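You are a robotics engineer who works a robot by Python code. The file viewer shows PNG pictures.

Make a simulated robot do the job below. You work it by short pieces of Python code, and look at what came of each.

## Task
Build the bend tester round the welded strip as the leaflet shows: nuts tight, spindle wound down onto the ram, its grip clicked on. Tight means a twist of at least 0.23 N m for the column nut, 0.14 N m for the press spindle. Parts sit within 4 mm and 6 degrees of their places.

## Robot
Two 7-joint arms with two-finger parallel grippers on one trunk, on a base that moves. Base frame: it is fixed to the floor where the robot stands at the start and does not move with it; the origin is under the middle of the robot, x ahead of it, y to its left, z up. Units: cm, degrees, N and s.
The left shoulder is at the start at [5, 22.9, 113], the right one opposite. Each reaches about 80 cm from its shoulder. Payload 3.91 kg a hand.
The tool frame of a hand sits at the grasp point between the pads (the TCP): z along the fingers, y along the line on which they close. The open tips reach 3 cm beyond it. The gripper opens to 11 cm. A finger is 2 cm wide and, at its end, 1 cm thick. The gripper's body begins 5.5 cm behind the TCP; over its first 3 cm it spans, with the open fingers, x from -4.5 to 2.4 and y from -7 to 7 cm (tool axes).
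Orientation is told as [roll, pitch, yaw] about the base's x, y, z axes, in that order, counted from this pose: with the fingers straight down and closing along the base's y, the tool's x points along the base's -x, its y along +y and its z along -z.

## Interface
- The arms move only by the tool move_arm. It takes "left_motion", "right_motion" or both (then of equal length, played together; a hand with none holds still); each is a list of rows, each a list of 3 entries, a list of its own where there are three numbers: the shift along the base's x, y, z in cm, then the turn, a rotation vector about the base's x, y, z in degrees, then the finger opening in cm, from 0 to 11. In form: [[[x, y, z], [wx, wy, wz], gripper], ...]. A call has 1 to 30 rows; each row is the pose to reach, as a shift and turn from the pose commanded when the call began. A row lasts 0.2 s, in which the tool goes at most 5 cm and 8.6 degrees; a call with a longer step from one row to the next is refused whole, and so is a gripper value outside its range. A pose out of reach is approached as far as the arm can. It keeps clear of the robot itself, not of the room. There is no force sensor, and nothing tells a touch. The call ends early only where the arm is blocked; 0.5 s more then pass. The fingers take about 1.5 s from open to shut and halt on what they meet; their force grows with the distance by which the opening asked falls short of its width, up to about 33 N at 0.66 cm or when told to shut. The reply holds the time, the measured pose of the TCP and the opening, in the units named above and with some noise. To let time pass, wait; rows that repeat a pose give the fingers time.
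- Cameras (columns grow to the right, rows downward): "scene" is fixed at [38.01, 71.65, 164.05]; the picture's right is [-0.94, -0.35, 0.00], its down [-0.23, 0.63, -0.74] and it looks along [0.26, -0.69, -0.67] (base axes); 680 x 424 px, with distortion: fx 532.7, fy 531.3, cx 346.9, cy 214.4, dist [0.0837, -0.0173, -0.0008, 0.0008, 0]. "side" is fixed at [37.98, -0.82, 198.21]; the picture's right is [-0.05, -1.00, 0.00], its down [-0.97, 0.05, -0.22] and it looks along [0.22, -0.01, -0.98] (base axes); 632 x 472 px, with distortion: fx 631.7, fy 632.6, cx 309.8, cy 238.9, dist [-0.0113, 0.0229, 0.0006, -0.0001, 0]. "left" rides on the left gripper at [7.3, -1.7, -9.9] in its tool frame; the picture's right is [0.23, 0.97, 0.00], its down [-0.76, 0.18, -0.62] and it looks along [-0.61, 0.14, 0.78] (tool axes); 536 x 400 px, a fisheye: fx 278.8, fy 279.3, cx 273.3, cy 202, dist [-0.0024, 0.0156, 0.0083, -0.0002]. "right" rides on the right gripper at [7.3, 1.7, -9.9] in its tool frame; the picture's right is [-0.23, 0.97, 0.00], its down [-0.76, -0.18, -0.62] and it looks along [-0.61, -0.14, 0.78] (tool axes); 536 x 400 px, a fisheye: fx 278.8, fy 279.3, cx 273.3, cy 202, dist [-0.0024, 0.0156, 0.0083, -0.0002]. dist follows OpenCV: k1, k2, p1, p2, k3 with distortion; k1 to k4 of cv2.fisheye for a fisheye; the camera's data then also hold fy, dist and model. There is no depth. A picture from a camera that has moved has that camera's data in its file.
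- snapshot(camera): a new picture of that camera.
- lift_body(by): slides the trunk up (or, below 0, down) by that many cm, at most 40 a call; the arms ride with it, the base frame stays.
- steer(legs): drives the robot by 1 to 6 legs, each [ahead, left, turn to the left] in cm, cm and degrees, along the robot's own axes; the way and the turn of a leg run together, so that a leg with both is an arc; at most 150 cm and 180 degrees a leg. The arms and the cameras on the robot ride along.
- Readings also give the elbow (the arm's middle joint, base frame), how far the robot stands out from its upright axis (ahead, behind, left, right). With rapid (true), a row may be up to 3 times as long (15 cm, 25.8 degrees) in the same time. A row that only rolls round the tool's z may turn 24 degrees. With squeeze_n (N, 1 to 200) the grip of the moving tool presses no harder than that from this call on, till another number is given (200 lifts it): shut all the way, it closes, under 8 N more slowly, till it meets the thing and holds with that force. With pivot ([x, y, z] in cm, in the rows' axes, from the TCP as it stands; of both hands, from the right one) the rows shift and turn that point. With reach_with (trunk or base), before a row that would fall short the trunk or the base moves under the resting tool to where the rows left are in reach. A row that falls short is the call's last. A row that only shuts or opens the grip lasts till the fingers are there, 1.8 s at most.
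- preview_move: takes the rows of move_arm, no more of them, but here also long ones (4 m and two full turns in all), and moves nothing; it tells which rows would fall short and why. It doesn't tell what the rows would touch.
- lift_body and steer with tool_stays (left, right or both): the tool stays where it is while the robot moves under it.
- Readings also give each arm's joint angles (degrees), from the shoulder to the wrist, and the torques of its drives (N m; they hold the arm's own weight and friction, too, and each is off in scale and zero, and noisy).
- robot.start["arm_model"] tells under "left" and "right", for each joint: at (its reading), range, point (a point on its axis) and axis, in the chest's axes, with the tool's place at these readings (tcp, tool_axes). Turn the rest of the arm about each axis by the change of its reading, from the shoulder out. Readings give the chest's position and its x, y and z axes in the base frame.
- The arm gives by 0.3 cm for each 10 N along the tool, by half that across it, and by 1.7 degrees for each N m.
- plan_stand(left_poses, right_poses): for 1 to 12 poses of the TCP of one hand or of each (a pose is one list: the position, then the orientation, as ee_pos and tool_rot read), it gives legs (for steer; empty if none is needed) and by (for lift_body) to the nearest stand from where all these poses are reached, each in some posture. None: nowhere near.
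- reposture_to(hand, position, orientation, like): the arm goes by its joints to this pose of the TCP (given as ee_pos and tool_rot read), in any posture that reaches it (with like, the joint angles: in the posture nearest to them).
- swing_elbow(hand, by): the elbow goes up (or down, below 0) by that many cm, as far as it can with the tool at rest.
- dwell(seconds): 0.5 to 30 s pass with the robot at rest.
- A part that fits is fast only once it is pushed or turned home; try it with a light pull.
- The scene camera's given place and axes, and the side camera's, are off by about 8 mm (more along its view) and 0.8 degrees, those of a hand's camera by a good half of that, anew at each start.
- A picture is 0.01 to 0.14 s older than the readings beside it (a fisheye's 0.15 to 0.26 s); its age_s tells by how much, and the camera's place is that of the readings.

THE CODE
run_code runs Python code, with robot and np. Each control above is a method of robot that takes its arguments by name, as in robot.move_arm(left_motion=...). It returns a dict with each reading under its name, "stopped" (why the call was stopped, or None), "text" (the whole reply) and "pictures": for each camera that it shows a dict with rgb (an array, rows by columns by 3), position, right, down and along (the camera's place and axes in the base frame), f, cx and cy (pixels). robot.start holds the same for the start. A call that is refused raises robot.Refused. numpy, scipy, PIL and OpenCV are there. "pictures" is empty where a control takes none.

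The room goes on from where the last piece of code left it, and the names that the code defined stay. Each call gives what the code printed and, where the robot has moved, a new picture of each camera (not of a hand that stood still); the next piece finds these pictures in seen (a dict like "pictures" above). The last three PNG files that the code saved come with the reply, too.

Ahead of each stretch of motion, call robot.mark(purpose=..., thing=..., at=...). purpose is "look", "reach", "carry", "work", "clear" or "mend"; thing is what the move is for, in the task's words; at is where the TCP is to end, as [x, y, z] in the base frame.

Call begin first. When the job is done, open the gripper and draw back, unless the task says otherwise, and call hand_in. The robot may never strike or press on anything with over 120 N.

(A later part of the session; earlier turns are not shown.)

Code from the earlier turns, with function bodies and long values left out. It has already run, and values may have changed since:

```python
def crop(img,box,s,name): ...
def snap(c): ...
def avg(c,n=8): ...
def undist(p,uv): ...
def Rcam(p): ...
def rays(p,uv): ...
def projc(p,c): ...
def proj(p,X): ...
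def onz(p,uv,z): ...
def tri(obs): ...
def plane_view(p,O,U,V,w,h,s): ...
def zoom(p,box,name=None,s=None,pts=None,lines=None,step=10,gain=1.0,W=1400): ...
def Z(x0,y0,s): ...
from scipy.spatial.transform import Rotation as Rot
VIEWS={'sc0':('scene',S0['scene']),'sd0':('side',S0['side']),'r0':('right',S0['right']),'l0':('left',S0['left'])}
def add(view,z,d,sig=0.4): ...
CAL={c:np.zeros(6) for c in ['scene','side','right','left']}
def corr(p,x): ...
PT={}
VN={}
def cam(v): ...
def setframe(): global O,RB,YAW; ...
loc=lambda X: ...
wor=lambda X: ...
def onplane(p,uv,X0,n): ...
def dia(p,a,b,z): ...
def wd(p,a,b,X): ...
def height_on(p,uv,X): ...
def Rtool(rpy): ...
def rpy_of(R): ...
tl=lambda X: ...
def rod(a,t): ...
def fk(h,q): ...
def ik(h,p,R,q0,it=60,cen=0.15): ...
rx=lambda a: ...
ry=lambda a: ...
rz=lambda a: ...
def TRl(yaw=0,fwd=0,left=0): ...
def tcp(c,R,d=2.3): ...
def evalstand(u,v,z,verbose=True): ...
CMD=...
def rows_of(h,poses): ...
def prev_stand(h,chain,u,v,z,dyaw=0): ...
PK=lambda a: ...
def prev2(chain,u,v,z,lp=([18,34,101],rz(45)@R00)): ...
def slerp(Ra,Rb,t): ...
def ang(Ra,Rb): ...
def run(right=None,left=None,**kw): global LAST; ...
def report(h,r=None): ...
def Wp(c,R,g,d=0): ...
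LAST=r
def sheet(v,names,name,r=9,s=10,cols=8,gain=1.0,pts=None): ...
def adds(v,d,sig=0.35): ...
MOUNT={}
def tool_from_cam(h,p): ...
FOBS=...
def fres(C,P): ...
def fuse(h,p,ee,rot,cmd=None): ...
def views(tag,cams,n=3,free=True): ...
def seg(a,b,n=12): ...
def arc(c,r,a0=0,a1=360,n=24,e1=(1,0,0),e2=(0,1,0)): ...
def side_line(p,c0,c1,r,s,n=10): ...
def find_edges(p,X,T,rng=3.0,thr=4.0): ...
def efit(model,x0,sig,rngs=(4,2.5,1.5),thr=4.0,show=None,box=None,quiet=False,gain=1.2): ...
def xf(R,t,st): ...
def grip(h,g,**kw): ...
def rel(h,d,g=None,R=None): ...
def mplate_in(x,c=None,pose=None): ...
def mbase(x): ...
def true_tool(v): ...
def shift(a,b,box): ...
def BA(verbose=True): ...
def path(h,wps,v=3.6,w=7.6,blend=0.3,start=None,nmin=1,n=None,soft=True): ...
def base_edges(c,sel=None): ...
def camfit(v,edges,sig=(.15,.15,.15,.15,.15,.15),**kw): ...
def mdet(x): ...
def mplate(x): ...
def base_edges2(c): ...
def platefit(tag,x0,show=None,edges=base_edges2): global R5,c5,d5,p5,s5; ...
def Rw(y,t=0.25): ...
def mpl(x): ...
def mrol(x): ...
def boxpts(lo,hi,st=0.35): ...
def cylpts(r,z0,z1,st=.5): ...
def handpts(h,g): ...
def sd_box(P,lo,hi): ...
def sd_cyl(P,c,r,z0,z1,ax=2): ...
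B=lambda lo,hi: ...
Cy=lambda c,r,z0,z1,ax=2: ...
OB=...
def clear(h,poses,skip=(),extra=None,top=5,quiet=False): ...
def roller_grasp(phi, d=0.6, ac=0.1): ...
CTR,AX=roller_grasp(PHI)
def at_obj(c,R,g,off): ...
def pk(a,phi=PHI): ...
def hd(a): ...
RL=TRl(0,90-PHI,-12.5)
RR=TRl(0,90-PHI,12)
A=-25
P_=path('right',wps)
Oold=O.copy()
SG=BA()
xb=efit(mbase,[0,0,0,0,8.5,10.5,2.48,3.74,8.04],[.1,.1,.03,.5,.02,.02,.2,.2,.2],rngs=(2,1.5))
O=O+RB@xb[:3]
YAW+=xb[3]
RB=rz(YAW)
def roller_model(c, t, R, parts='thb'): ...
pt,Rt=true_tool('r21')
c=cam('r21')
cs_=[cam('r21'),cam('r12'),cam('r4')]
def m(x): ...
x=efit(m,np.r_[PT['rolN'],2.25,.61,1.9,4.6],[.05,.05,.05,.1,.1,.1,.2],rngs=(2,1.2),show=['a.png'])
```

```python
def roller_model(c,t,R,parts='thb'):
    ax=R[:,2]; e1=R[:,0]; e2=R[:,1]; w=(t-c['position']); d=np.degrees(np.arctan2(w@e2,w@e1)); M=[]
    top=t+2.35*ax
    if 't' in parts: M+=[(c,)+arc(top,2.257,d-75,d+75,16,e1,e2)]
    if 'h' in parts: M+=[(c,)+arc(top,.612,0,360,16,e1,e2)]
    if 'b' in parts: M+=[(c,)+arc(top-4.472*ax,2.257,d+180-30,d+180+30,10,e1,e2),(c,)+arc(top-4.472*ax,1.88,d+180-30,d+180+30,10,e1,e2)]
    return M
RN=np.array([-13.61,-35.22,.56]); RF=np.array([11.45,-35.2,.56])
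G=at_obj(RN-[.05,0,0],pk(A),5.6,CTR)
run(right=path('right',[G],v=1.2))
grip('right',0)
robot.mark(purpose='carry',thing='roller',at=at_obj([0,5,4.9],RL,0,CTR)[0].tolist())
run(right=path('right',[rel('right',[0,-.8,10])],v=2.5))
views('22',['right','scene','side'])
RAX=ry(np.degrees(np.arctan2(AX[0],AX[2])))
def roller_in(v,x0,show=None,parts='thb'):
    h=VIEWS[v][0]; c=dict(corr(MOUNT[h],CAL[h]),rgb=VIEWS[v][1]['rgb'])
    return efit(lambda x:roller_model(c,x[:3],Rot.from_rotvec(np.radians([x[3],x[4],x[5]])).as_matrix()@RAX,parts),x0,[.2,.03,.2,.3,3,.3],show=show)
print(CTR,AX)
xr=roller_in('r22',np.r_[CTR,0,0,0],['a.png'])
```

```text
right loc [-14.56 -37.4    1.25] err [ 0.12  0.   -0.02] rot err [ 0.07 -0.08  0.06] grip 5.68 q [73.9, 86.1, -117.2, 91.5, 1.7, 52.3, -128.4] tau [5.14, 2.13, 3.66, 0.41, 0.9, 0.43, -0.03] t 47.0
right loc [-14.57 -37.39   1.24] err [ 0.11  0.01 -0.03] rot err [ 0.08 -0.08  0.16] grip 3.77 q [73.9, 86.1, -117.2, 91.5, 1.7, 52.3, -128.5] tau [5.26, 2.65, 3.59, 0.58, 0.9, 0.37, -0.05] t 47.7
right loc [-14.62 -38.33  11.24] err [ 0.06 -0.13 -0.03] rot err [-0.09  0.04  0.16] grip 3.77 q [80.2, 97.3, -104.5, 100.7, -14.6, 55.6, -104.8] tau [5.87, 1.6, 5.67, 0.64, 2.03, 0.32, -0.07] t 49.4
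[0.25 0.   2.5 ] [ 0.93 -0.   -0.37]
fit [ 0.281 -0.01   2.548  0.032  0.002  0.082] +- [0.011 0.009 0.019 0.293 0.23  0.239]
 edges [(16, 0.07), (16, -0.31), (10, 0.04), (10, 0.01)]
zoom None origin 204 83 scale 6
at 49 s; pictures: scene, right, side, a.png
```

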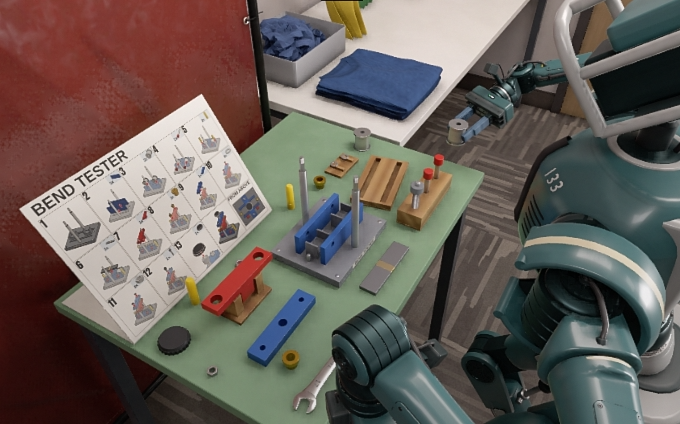

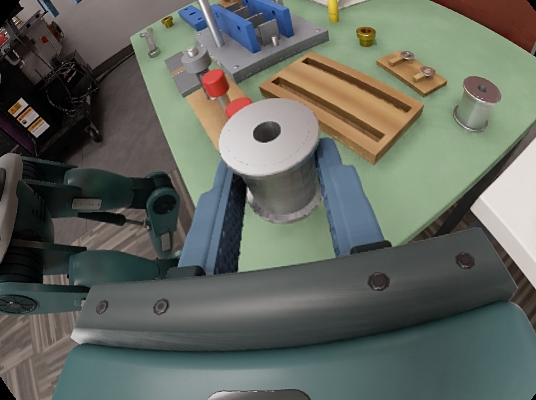

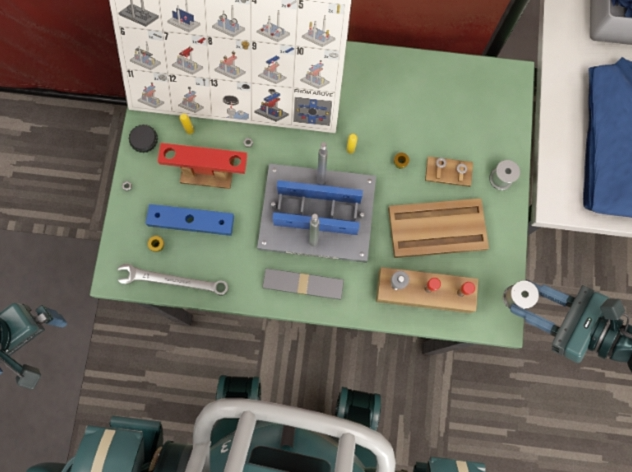

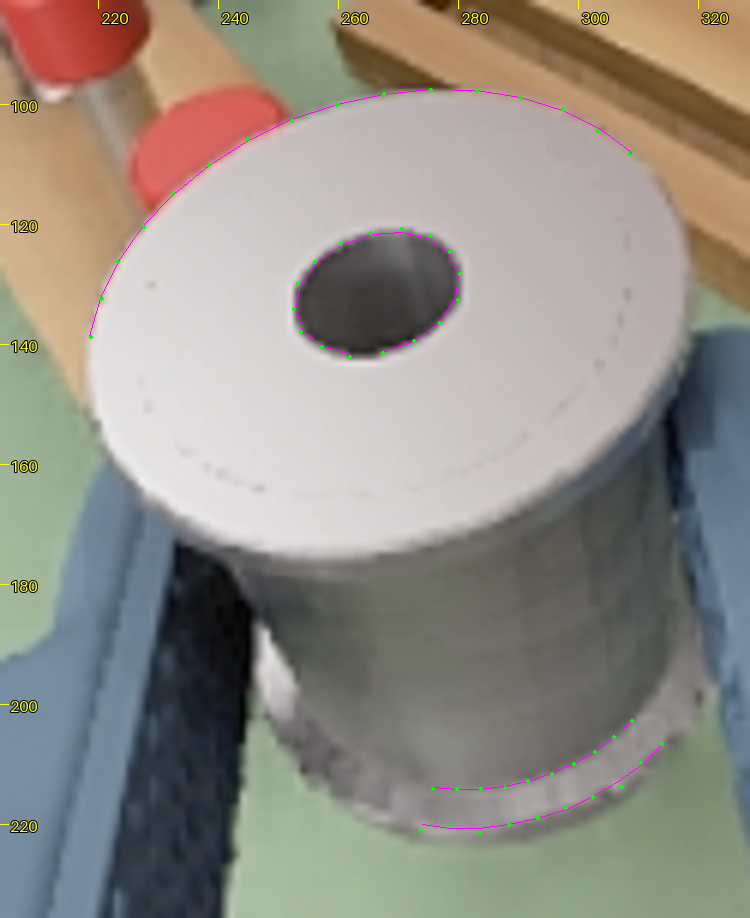

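```python
C1=xr[:3].copy()
load=cylpts(2.26,-2.35,2.35)@RAX.T+C1
mid=slerp(pk(A),RL,0.55)
wps=[at_obj([-7,-19,16.5],mid,0,C1),at_obj([0,0,16.0],slerp(pk(A),RL,0.95),0,C1),at_obj([0,5,15.0],RL,0,C1),at_obj([0,5,7.8],RL,0,C1)]
P_=path('right',wps,v=3.0,w=7); print(len(P_)); o=clear('right',[(p,R,3.8) for p,R,g in P_],skip=('rolN',),extra=load,top=6)
print(robot.preview_move(right_motion=rows_of('right',P_[:30]))['text'])
if o[0][1][0]>0.5:
    run(right=P_); views('23',['right','scene','side'])
    xr=roller_in('r23',xr,['a.png'])
```

```text
28
clearance ['load-plF 0.63 @27', 'load-plN 0.71 @27', 'body-colN 0.82 @27', 'body-studN 0.89 @24', 'load-pin2 1.26 @3', 'load-wall3 2.34 @27']
every row is in reach
right loc [-0.68  5.41 10.15] err [ 0.02 -0.13 -0.06] rot err [ 0.23  0.07 -0.35] grip 3.77 q [99.6, -5.7, -109.4, 73.0, -99.0, 80.7, -101.7] tau [16.76, 1.23, 4.57, -1.36, -0.99, 0.1, -0.04] t 55.7
fit [ 0.289 -0.002  2.549 -0.012  0.073 -0.034] +- [0.011 0.009 0.021 0.296 0.251 0.257]
 edges [(16, 0.07), (16, -0.33), (10, 0.39), (10, -0.16)]
zoom None origin 204 82 scale 6
at 56 s; pictures: scene, right, side, a.png
```

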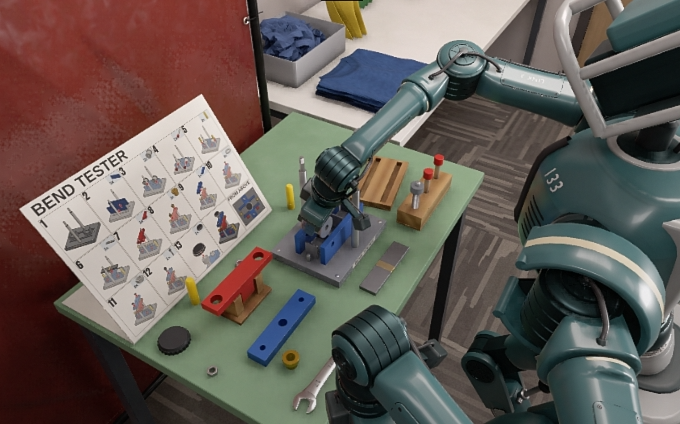

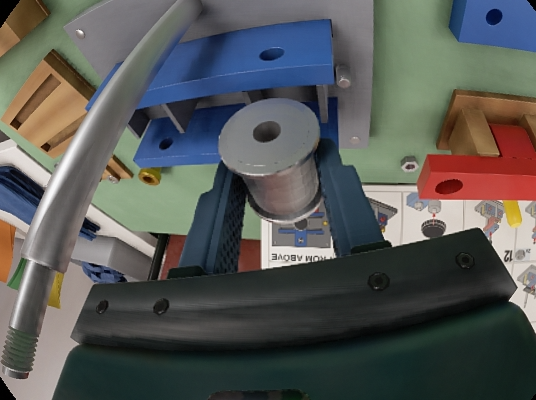

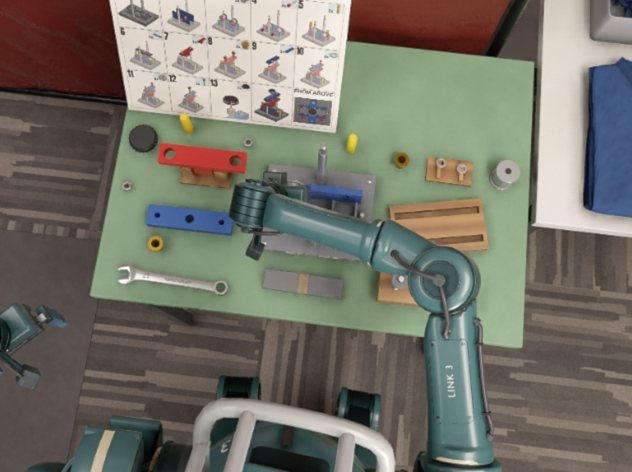

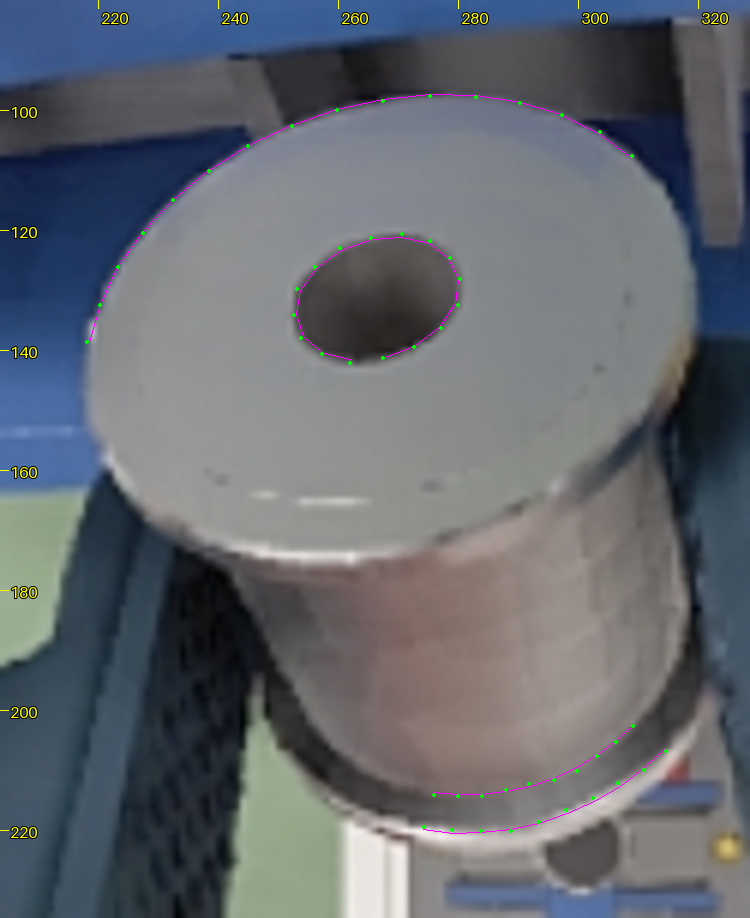

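```python
def box_edges(lo,hi,which='top',st=0.8,m=0.25):
    (a,b,c),(d,e,f)=lo,hi; E=[((a,b,f),(d,b,f)),((a,e,f),(d,e,f)),((a,b,f),(a,e,f)),((d,b,f),(d,e,f))]
    if which=='all': E+=[((x,y,c),(x,y,f)) for x in(a,d) for y in(b,e)]
    out=[]
    for p,q in E:
        p=np.array(p,float);q=np.array(q,float); l=np.linalg.norm(q-p)
        if l<0.8: continue
        u=(q-p)/l; out.append(seg(p+m*u,q-m*u,max(2,int(l/st)+1)))
    return out
FE={'base':box_edges([-8.5,-10.5,-1.8],[8.5,10.5,0]),'plF':box_edges([2.5,-8,0],[3.7,8,4.93],'all'),'plN':box_edges([-3.72,-8,0],[-2.52,8,4.93],'all')}
def hand_sdf(h,g):
    def f(P):
        Q=P*[1,1,1]; Q[:,1]=np.abs(Q[:,1])
        return np.minimum.reduce([sd_box(Q,[-1.1,g/2-.1,-.4],[1.1,g/2+1.1,3.0]),sd_box(Q,[-1.3,g/2-.1,-6],[1.3,g/2+1.65,-.2]),sd_box(Q,[-2.4,-1,-10.7],[2.4,5.7,-5.65])])
    return f
def visible(c,Xl,hand=None,load=None,skip=()):
    cl=loc(c['position']); d=cl-Xl; D=np.linalg.norm(d,axis=1)[:,None]; ts=np.arange(0.35,26,0.15)
    P=(Xl[:,None,:]+(d/D)[:,None,:]*np.minimum(ts[None,:,None],D[:,None,:]-0.5)).reshape(-1,3)
    m=np.min([f(P)-(0.0 if k in('base','plF','plN','table') else 0.08) for k,f in OB.items() if k not in skip and k not in('leaflet','white')],0)
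    if hand is not None:
        pt,Rt,h,g=hand; Q=(wor(P)-pt)@Rt; m=np.minimum(m,hand_sdf(h,g)(Q))
        if load is not None: m=np.minimum(m,load(Q)-0.1)
    ok=(m.reshape(len(Xl),-1).min(1)>-0.02)
    uv=proj(c,wor(Xl)); H,W=c['rgb'].shape[:2]; ok&=(uv[:,0]>4)&(uv[:,0]<W-5)&(uv[:,1]>4)&(uv[:,1]<H-5)
    if c['model']=='fisheye': ok&=np.hypot(uv[:,0]-273,uv[:,1]-202)<300
    return ok
def autofit(v,load=None,keys=None,g=None,show=None,sig=(.15,.15,.15,.12,.12,.12),quiet=True,cols=True,**kw):
    h=VIEWS[v][0]; VN.pop(v,None); c=cam(v); pt,Rt=true_tool(v); g=LAST[h+'_grip_width'] if g is None else g
    S=[]
    E=[e for k in (keys or FE) for e in FE[k]]
    if cols:
        for u in COLS:
            for s in(-1,1):
                X,T=side_line(c,wor([u[0],u[1],COLZ[0]]),wor([u[0],u[1],COLZ[1]]),COLR,s,12); E.append((loc(X),T@RB,'col'))
    for e in E:
        ok=visible(c,e[0],(pt,Rt,h,g),load,skip=('colF','colN') if len(e)>2 else ())
        if ok.sum()>=2: S.append((wor(e[0][ok]),e[1][ok]@RB.T))
    return camfit(v,lambda c:[(c,)+s for s in S],sig=sig,show=show,quiet=quiet,**kw)
COLS=[(6.15,0.03),(-6.15,0.03)]; COLR=.755; COLZ=(2,14.5)
OB.pop('rolN',None)
rload=lambda Q:sd_cyl((Q-C1)@RAX,[0,0],2.26,-2.35,2.35)
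pt,Rt=autofit('r23',rload,show=['a.png'],quiet=False,cols=False)
Rr_=Rt@Rot.from_rotvec(np.radians(xr[3:])).as_matrix()@RAX
print('roller',loc(pt+Rt@xr[:3]),'axis',np.degrees(Rr_[:,2]@RB))
c=cam('r23')
def m(x): return [(c,)+xf(RB,O,arc([-3.72,x[0],x[1]],x[2],n=16,e1=(0,1,0),e2=(0,0,1))),(c,)+xf(RB,O,arc([2.5,x[3],x[1]],x[2],n=16,e1=(0,1,0),e2=(0,0,1)))]+[(c,)+side_line(c,wor([x[4],x[5],3]),wor([x[4],x[5],14]),.755,s) for s in(-1,1)]
x=efit(m,[5,3.63,.6,-5,-6.15,0],[.2,.2,.1,.2,.1,.1],show=['b.png'])
```

```text
fit [ 0.047  0.038  0.015  0.037  0.068 -0.06 ] +- [0.025 0.021 0.016 0.073 0.065 0.048]
 edges [(8, -0.18), (17, 0.11), (6, -0.02), (3, -0.51), (2, -0.03), (9, 0.51), (10, -0.1), (7, 0.14), (7, -0.06), (6, -0.43), (2, 0.11), (15, 0.08), (15, 0.04), (7, 0.24), (7, 0.53), (7, -0.26)]
zoom None origin 49 0 scale 3
r23 tool loc [-0.64  5.52 10.16] vs cmd [ 0.05 -0.02 -0.05] rot [ 0.25  0.16 -0.2 ]
roller [0.04 4.99 7.74] axis [-57.29   0.18   0.24]
fit [ 4.978  3.596  0.618 -5.029 -6.452  0.434] +- [0.012 0.012 0.008 0.018 0.027 0.045]
 edges [(16, -0.01), (16, -0.17), (10, 0.02), (9, -0.03)]
zoom None origin 24 0 scale 3
at 56 s; pictures: a.png, b.png
```

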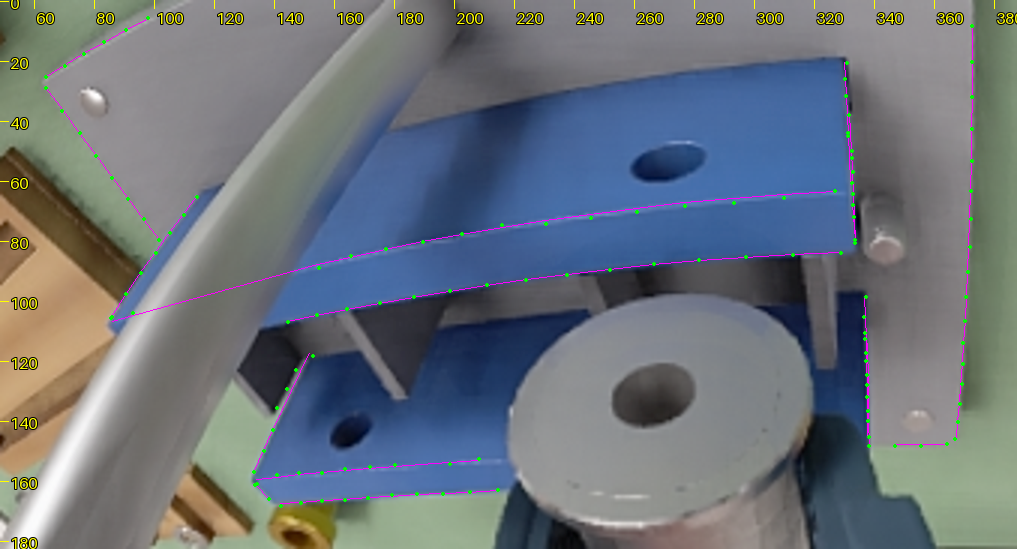

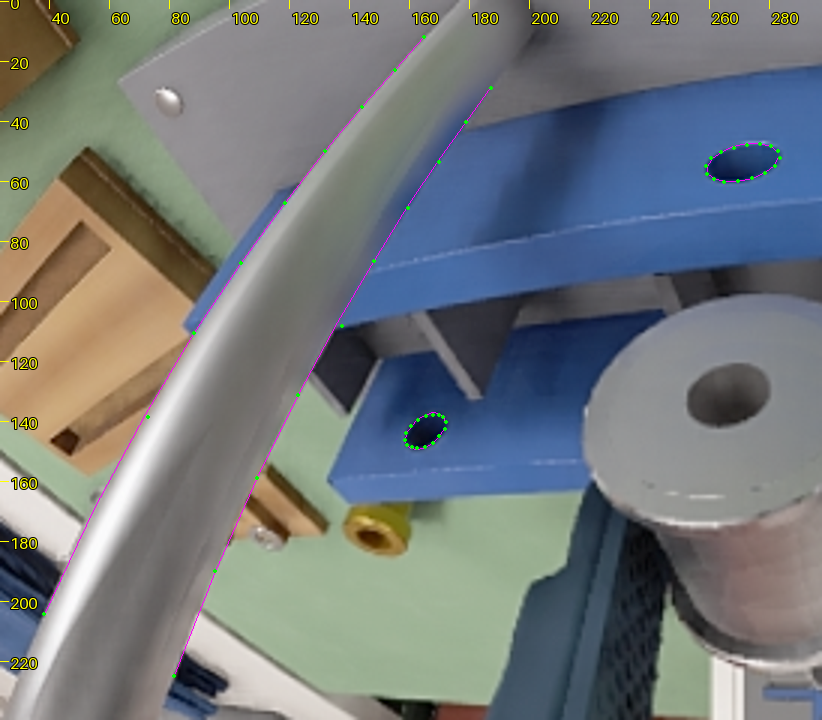

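```python
run(right=path('right',[rel('right',[-0.04,0,-2.8])],v=0.8))
views('24',['right'],free=False)
pt,Rt=autofit('r24',rload,cols=False); x24=roller_in('r24',xr,parts='b'); print('roller',loc(pt+Rt@xr[:3]))
```

```text
right loc [-0.67  5.45  7.42] err [ 0.06 -0.1   0.01] rot err [ 0.23  0.07 -0.35] grip 3.77 q [96.8, -6.5, -111.4, 72.1, -100.9, 78.6, -100.6] tau [16.46, 0.13, 4.75, -1.4, -0.8, 0.16, -0.09] t 57.4
r24 tool loc [-0.8   5.49  7.34] vs cmd [-0.07 -0.05 -0.06] rot [ 0.21 -0.01 -0.21]
fit [ 0.264 -0.002  2.727 -0.012 -6.191 -0.034] +- [0.146 0.021 0.16  0.3   4.402 0.298]
 edges [(10, 0.33), (10, -0.13)]
roller [-0.12  4.96  4.93]
at 57 s; pictures: scene, right, side
```

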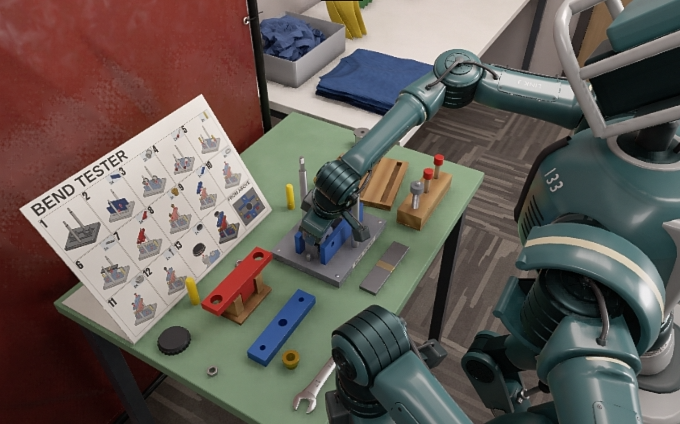

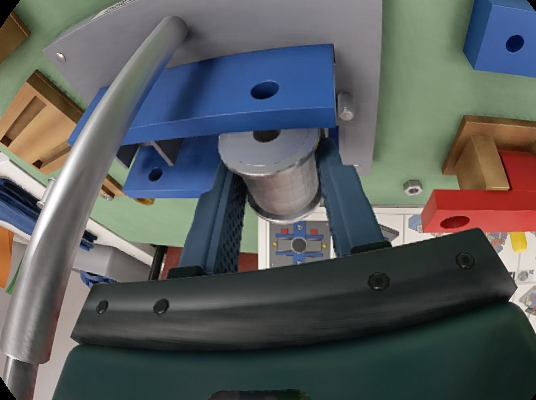

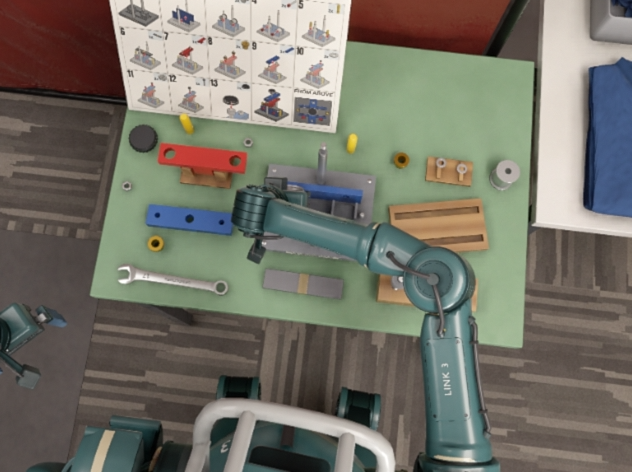

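```python
grip('right',4.3)
robot.mark(purpose='clear',thing='roller',at=rel('right',[0,0,9])[0].tolist())
views('25',['right'],free=False)
zoom(VIEWS['r25'][1],(170,30,400,230),'a.png',s=5,gain=1.3)
```

```text
right loc [-0.65  5.48  7.49] err [ 0.09 -0.06  0.08] rot err [ 0.23  0.07 -0.35] grip 4.29 q [96.9, -6.4, -111.3, 72.3, -100.9, 78.6, -100.5] tau [15.11, 0.08, 3.9, -1.24, -0.36, 0.14, -0.13] t 58.0
zoom a.png origin 170 30 scale 5
at 58 s; pictures: scene, right, side, a.png
```

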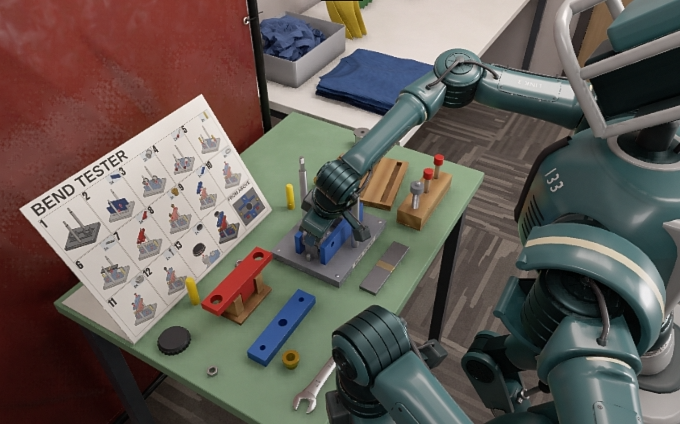

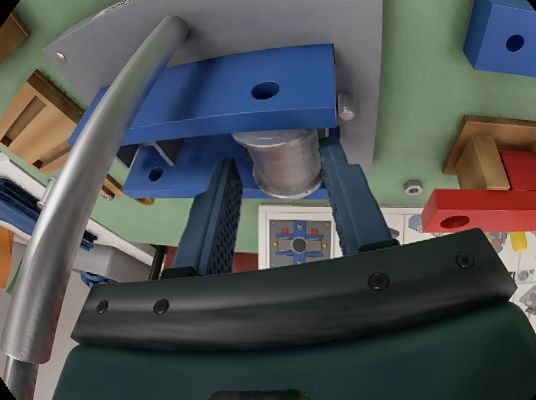

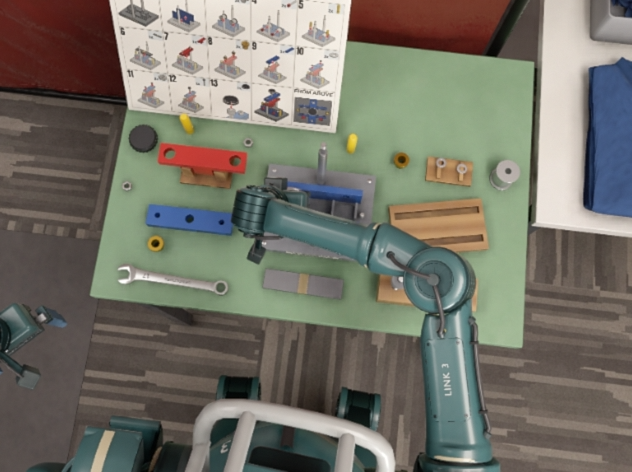

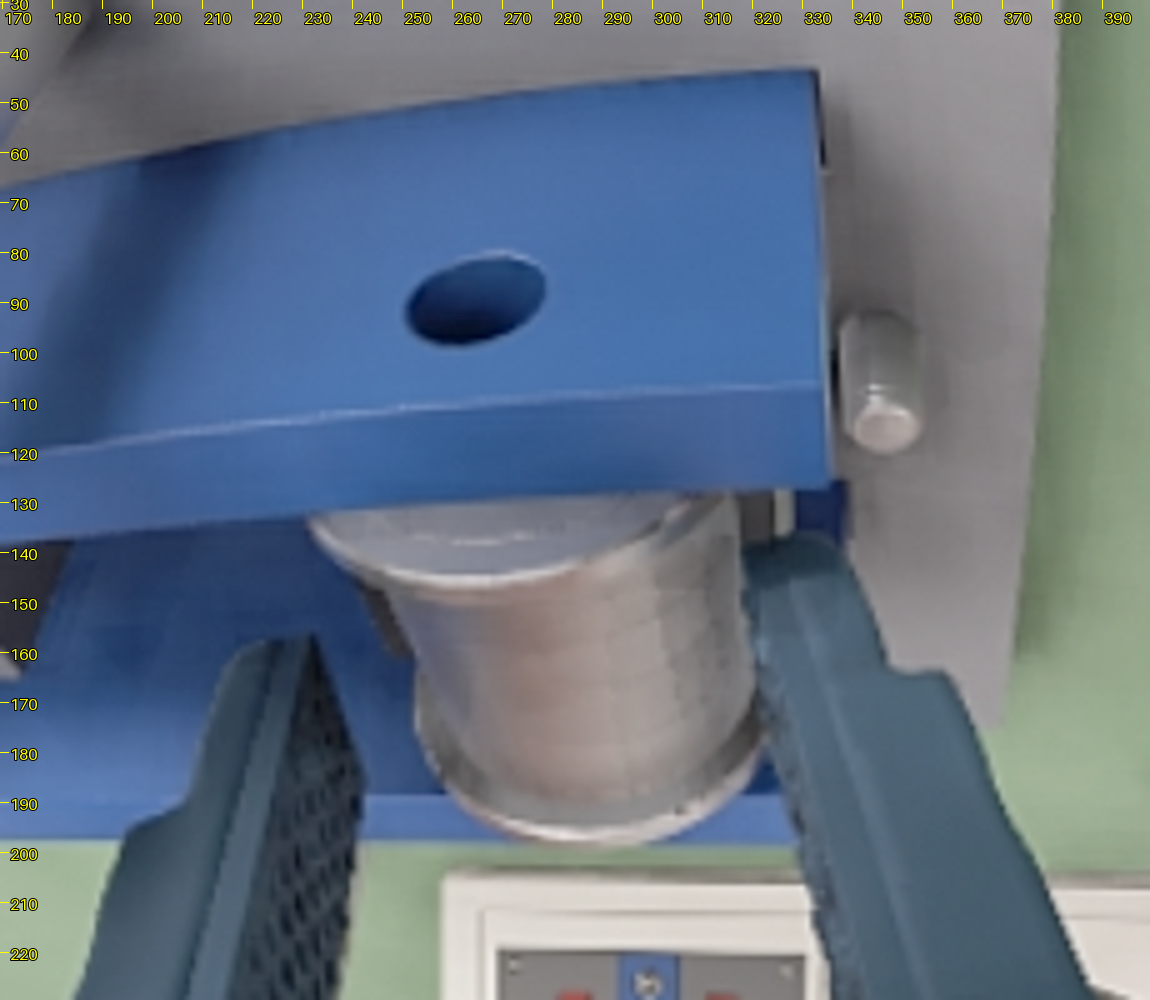

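```python
OB['rolL']=Cy([5,3.6],1.9,-2.35,2.35,0); OB['rolLf']=Cy([5,3.6],2.26,2.13,2.35,0); OB['rolLn']=Cy([5,3.6],2.26,-2.35,-2.13,0)
A2=-40
G=at_obj(RF-[.05,0,0],pk(A2),5.6,CTR)
wps=[at_obj([0,5.35,7.5],RL,4.6,C1),at_obj([0,5.3,15.5],RL,5,C1),at_obj([0,-1,16.5],slerp(RL,pk(A2),.06),5.5,C1),at_obj([4,-20,15],slerp(RL,pk(A2),.55),6,C1),at_obj(RF-3.5*hd(A2)+[0,0,8],pk(A2,64),6.2,CTR),at_obj(RF-1.8*hd(A2)+[0,0,1.6],pk(A2),6.2,CTR)]
P_=path('right',wps); print(len(P_)); o=clear('right',P_[1:],top=6)
print(robot.preview_move(right_motion=rows_of('right',wps+[G]))['text'])
if o[0][1][0]>0.3:
    run(right=P_[:4]+[]) if False else None
    robot.mark(purpose='reach',thing='roller',at=G[0].tolist())
    run(right=P_); views('26',['right','scene','side'])
    c=cam('r26'); x=efit(lambda x:roller_model(c,x[:3],np.eye(3),'thb'),wor(RF),[.2,.2,.05],show=['a.png']); pt,Rt=true_tool('r26'); print(loc(x),'cmd err',(pt-CMD['right'][0])@RB)
```

```text
30
clearance ['finger-rolF 1.04 @28', 'body-studN 1.19 @0', 'body-colN 1.69 @0', 'finger-rack 2.46 @28', 'finger-table 2.68 @28', 'body-white 2.89 @28']
every row is in reach
right loc [  8.75 -38.49   2.83] err [ 0.01 -0.06 -0.04] rot err [-0.18  0.1   0.06] grip 6.11 q [57.4, 53.6, -73.8, 48.9, -20.3, 51.7, -99.0] tau [13.09, 4.1, 3.58, 1.12, 0.97, 0.05, -0.02] t 64.4
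fit [ 75.822 -41.047  82.335] +- [0.018 0.019 0.026]
 edges [(16, 0.18), (16, -0.18), (10, -0.41), (10, 0.32)]
zoom None origin 217 84 scale 6
[ 11.55 -35.23   0.45] cmd err [-0.   -0.04 -0.03]
at 64 s; pictures: scene, right, side, a.png
```

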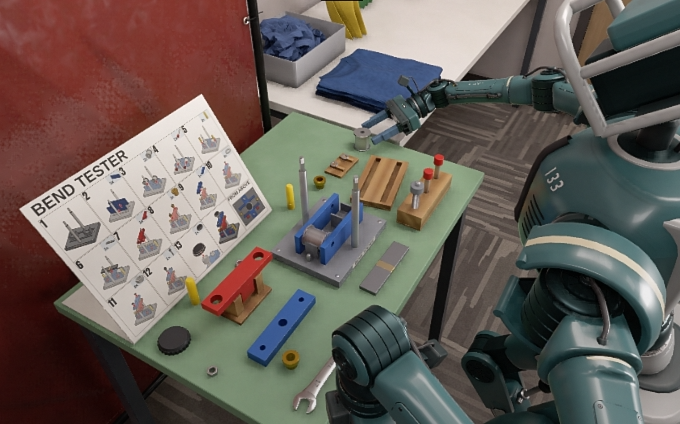

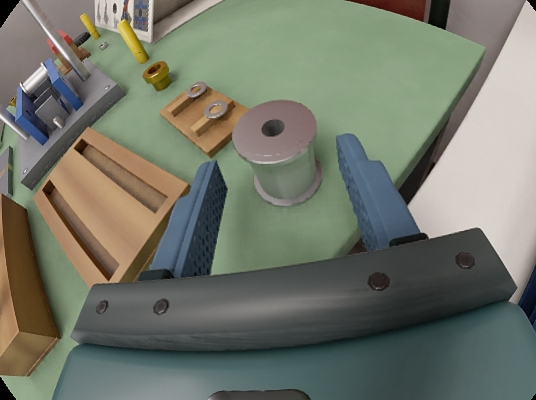

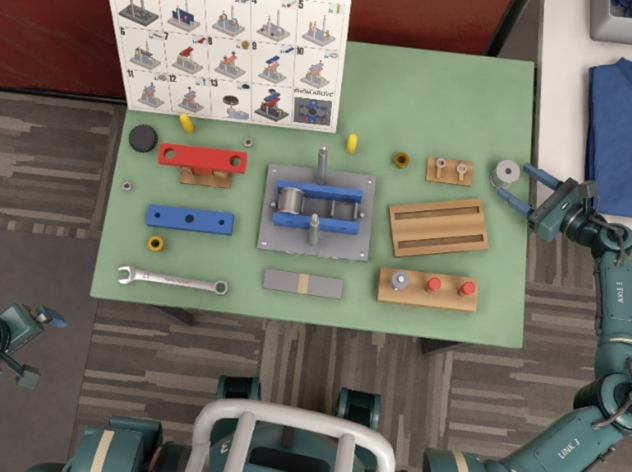

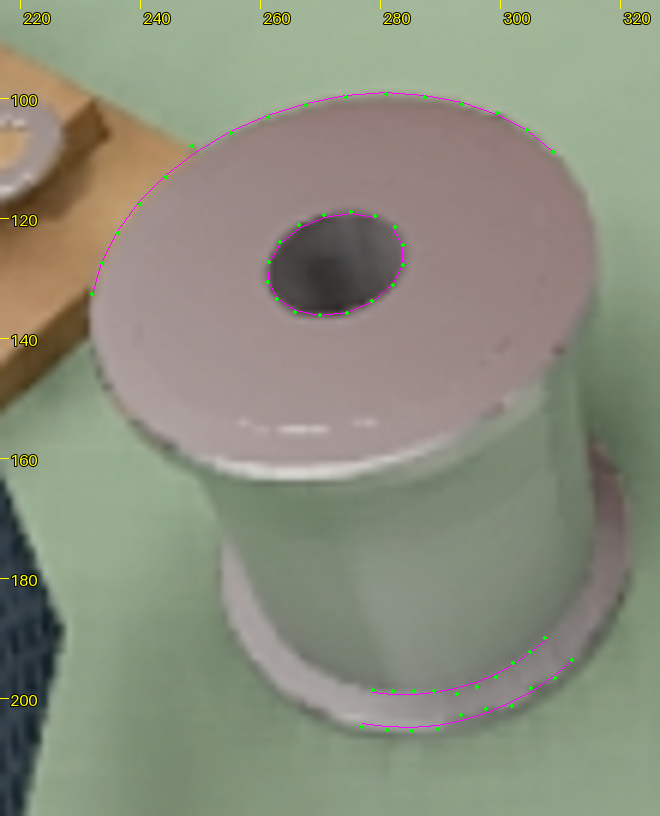

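```python
G=at_obj([11.52,-35.2,.54],pk(A2),5.6,CTR)
run(right=path('right',[G],v=1.2))
grip('right',0)
OB.pop('rolF',None)
robot.mark(purpose='carry',thing='roller',at=at_obj([0,-5,4.9],RR,0,CTR)[0].tolist())
wps=[at_obj([11.3,-35.2,8],pk(A2),0,C1),at_obj([3,-19,12.5],slerp(pk(A2),RR,.65),0,C1),at_obj([0,-8.5,10.5],RR,0,C1),at_obj([0,-5.05,9.5],RR,0,C1),at_obj([0,-5.05,7.8],RR,0,C1)]
P_=path('right',wps,v=3.0,w=7); print(len(P_)); o=clear('right',[(p,R,3.8) for p,R,g in P_],extra=load,top=6)
if o[0][1][0]>0.3:
    run(right=P_); views('27',['right','scene','side'])
    xr=roller_in('r27',xr,['a.png'])
    C1=xr[:3].copy(); pt,Rt=autofit('r27',rload,show=['b.png'],quiet=False,cols=False)
    Rr_=Rt@Rot.from_rotvec(np.radians(xr[3:])).as_matrix()@RAX
    print('roller',loc(pt+Rt@xr[:3]),'axis',np.degrees(Rr_[:,2]@RB))
```

```text
right loc [  9.83 -37.14   1.31] err [-0.14 -0.09  0.06] rot err [-0.18  0.1   0.16] grip 5.66 q [57.1, 49.0, -73.5, 43.7, -20.5, 52.3, -100.5] tau [13.7, 4.49, 3.31, 1.23, 1.04, 0.01, -0.04] t 65.7
right loc [  9.83 -37.13   1.32] err [-0.14 -0.08  0.07] rot err [-0.18  0.1   0.16] grip 3.72 q [57.1, 49.1, -73.5, 43.8, -20.5, 52.3, -100.5] tau [13.28, 4.39, 3.26, 1.28, 1.04, 0.08, -0.03] t 66.5
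28
clearance ['load-plF 0.63 @27', 'load-plN 0.71 @27', 'body-colN 0.84 @27', 'body-studN 0.93 @24', 'load-table 1.04 @0', 'finger-table 2.10 @0']
right loc [-0.71 -5.71 10.22] err [-0.02 -0.16  0.  ] rot err [-0.    0.1  -0.15] grip 3.72 q [95.1, 29.0, -102.5, 100.3, -106.5, 62.1, -100.3] tau [15.56, -0.62, 6.38, -0.28, -0.67, -0.46, -0.07] t 72.5
fit [ 0.262 -0.015  2.655  0.075  0.437  0.259] +- [0.012 0.011 0.022 0.312 0.261 0.344]
 edges [(16, 0.12), (16, -0.45), (10, 0.19), (9, -0.12)]
zoom None origin 204 82 scale 6
fit [-0.015 -0.025 -0.038 -0.075 -0.019  0.089] +- [0.029 0.023 0.018 0.085 0.079 0.051]
 edges [(21, 0.1), (6, 0.25), (11, -0.02), (2, -0.18), (2, 0.27), (16, 0.14), (15, -0.05), (7, -0.05), (4, -0.03)]
zoom None origin 97 0 scale 2
r27 tool loc [-0.77 -5.66 10.21] vs cmd [-0.08 -0.1  -0.01] rot [ 0.14  0.08 -0.23]
roller [-0.02 -5.14  7.7 ] axis [-57.29   0.41   0.56]
at 73 s; pictures: scene, right, side, a.png, b.png
```

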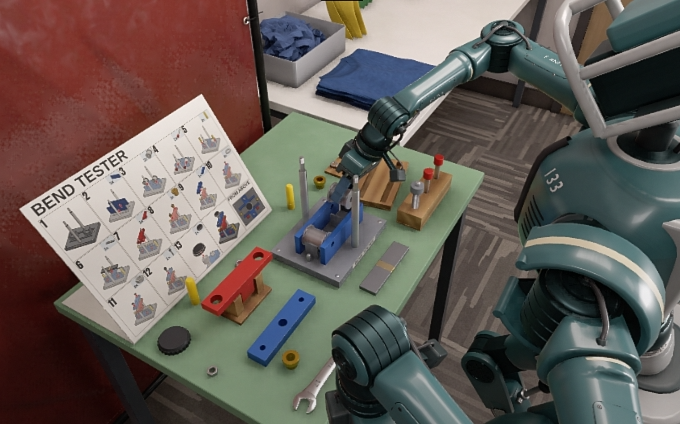

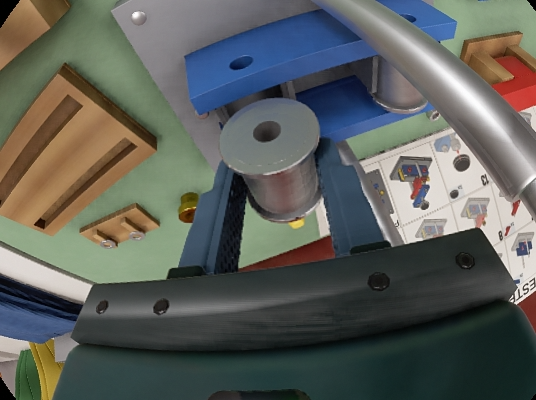

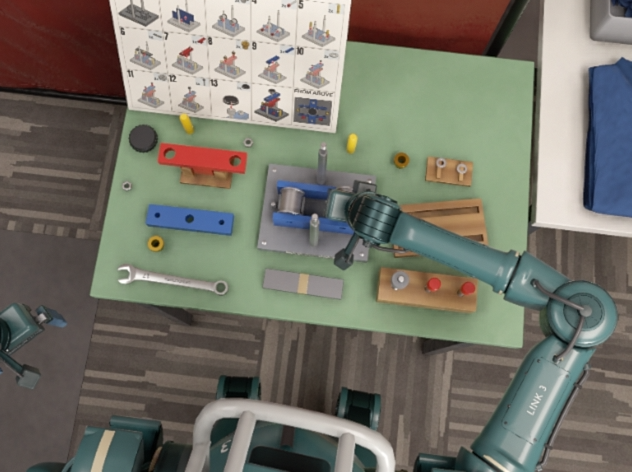

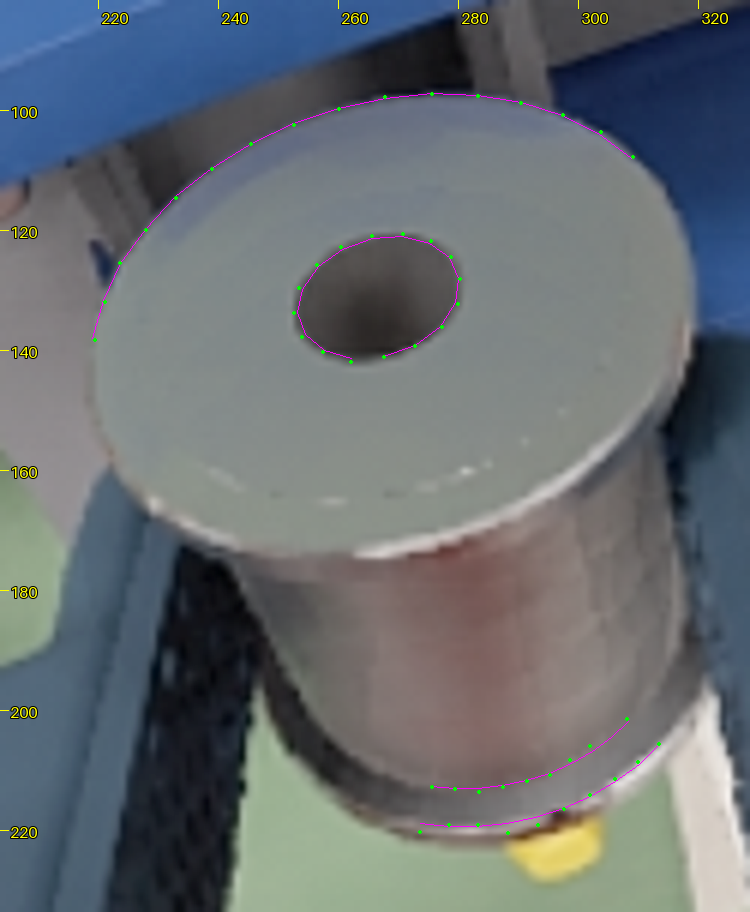

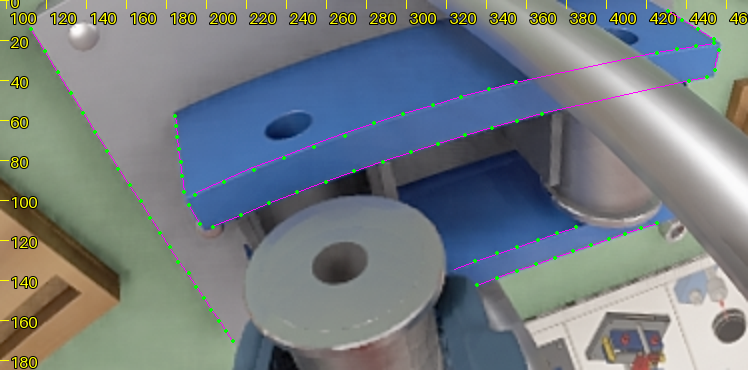

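```python
run(right=path('right',[rel('right',[0.02,0.11,-0.6]),rel('right',[0.02,0.11,-2.88])],v=0.8))
views('28',['right'],free=False)
pt,Rt=autofit('r28',rload,cols=False); print('roller',loc(pt+Rt@xr[:3]))
if abs(loc(pt+Rt@xr[:3])[2]-4.85)<0.15: grip('right',4.3)
cs_=[cam('r12'),cam('r14'),cam('r21')]
def m(x):
    M=[]; rh,hh,rs=x[5:8]
    for c in cs_:
        for k,xy in enumerate((x[:2],x[2:4])):
            top=np.r_[xy,x[4]]; w=top-c['position']; d=np.degrees(np.arctan2(w[1],w[0]))
            if c is not cs_[2]: M+=[(c,)+arc(top-[0,0,.05],rh-.03,d-80,d+80,12)]
            if c is not cs_[2] or k==1:
                M+=[(c,)+side_line(c,top-[0,0,.4],top-[0,0,1.3],rh,s,4) for s in(-1,1)]+[(c,)+arc(top-[0,0,hh],rh,d+180-70,d+180+70,10)]+[(c,)+side_line(c,top-[0,0,3.3],top-[0,0,5],rs,s,6) for s in(-1,1)]
    return M
xpn=efit(m,np.r_[PT['pin1'][:2],PT['pin2'][:2],PT['pin1'][2],1.13,1.6,.55],[.1,.1,.1,.1,.1,.1,.3,.1],rngs=(3,2,1.5),show=['a.png','b.png','c.png'])
print(loc(np.r_[xpn[:2],xpn[4]]),loc(np.r_[xpn[2:4],xpn[4]]))
```

```text
right loc [-0.66 -5.54  7.44] err [ 0.02 -0.09  0.1 ] rot err [-0.    0.1  -0.15] grip 3.72 q [92.1, 28.3, -104.0, 99.4, -109.9, 59.8, -99.0] tau [15.64, 0.14, 6.36, 0.44, -0.71, -0.46, -0.02] t 74.2
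r28 tool loc [-0.72 -5.44  7.38] vs cmd [-0.05  0.01  0.04] rot [ 0.12  0.03 -0.22]
roller [ 0.03 -4.92  4.87]
right loc [-0.62 -5.5   7.46] err [ 0.05 -0.06  0.12] rot err [ 0.09  0.09 -0.11] grip 4.31 q [92.1, 28.3, -103.9, 99.3, -109.9, 59.8, -99.1] tau [13.58, -0.33, 4.77, 0.24, -0.18, -0.2, -0.05] t 75.2
fit [ 54.079 -23.882  53.044 -29.801  90.062   1.082   1.777   0.594] +- [0.012 0.004 0.007 0.006 0.012 0.004 0.016 0.004]
 edges [(12, 0.12), (4, 0.09), (4, 0.41), (10, -0.25), (6, 0.07), (6, 0.08), (12, 0.05), (4, 0.2), (4, 0.21), (10, -0.45), (6, 0.09), (6, 0.08), (10, -0.83), (4, -0.26), (4, -0.29), (10, 0.83), (6, -0.06), (6, -0.04), (12, -0.97), (4, -0.37), (4, -0.17), (10, 0.58), (6, -0.1), (6, -0.13), (3, 0.05), (4, -0.01), (10, 0.11), (6, 0.06), (6, 0.08)]
zoom None origin 10 32 scale 5
zoom None origin 51 22 scale 5
zoom None origin 176 0 scale 11
[-12.77 -21.95   8.18] [-12.8  -27.96   8.18]
at 75 s; pictures: scene, right, side, a.png, b.png, c.png
```

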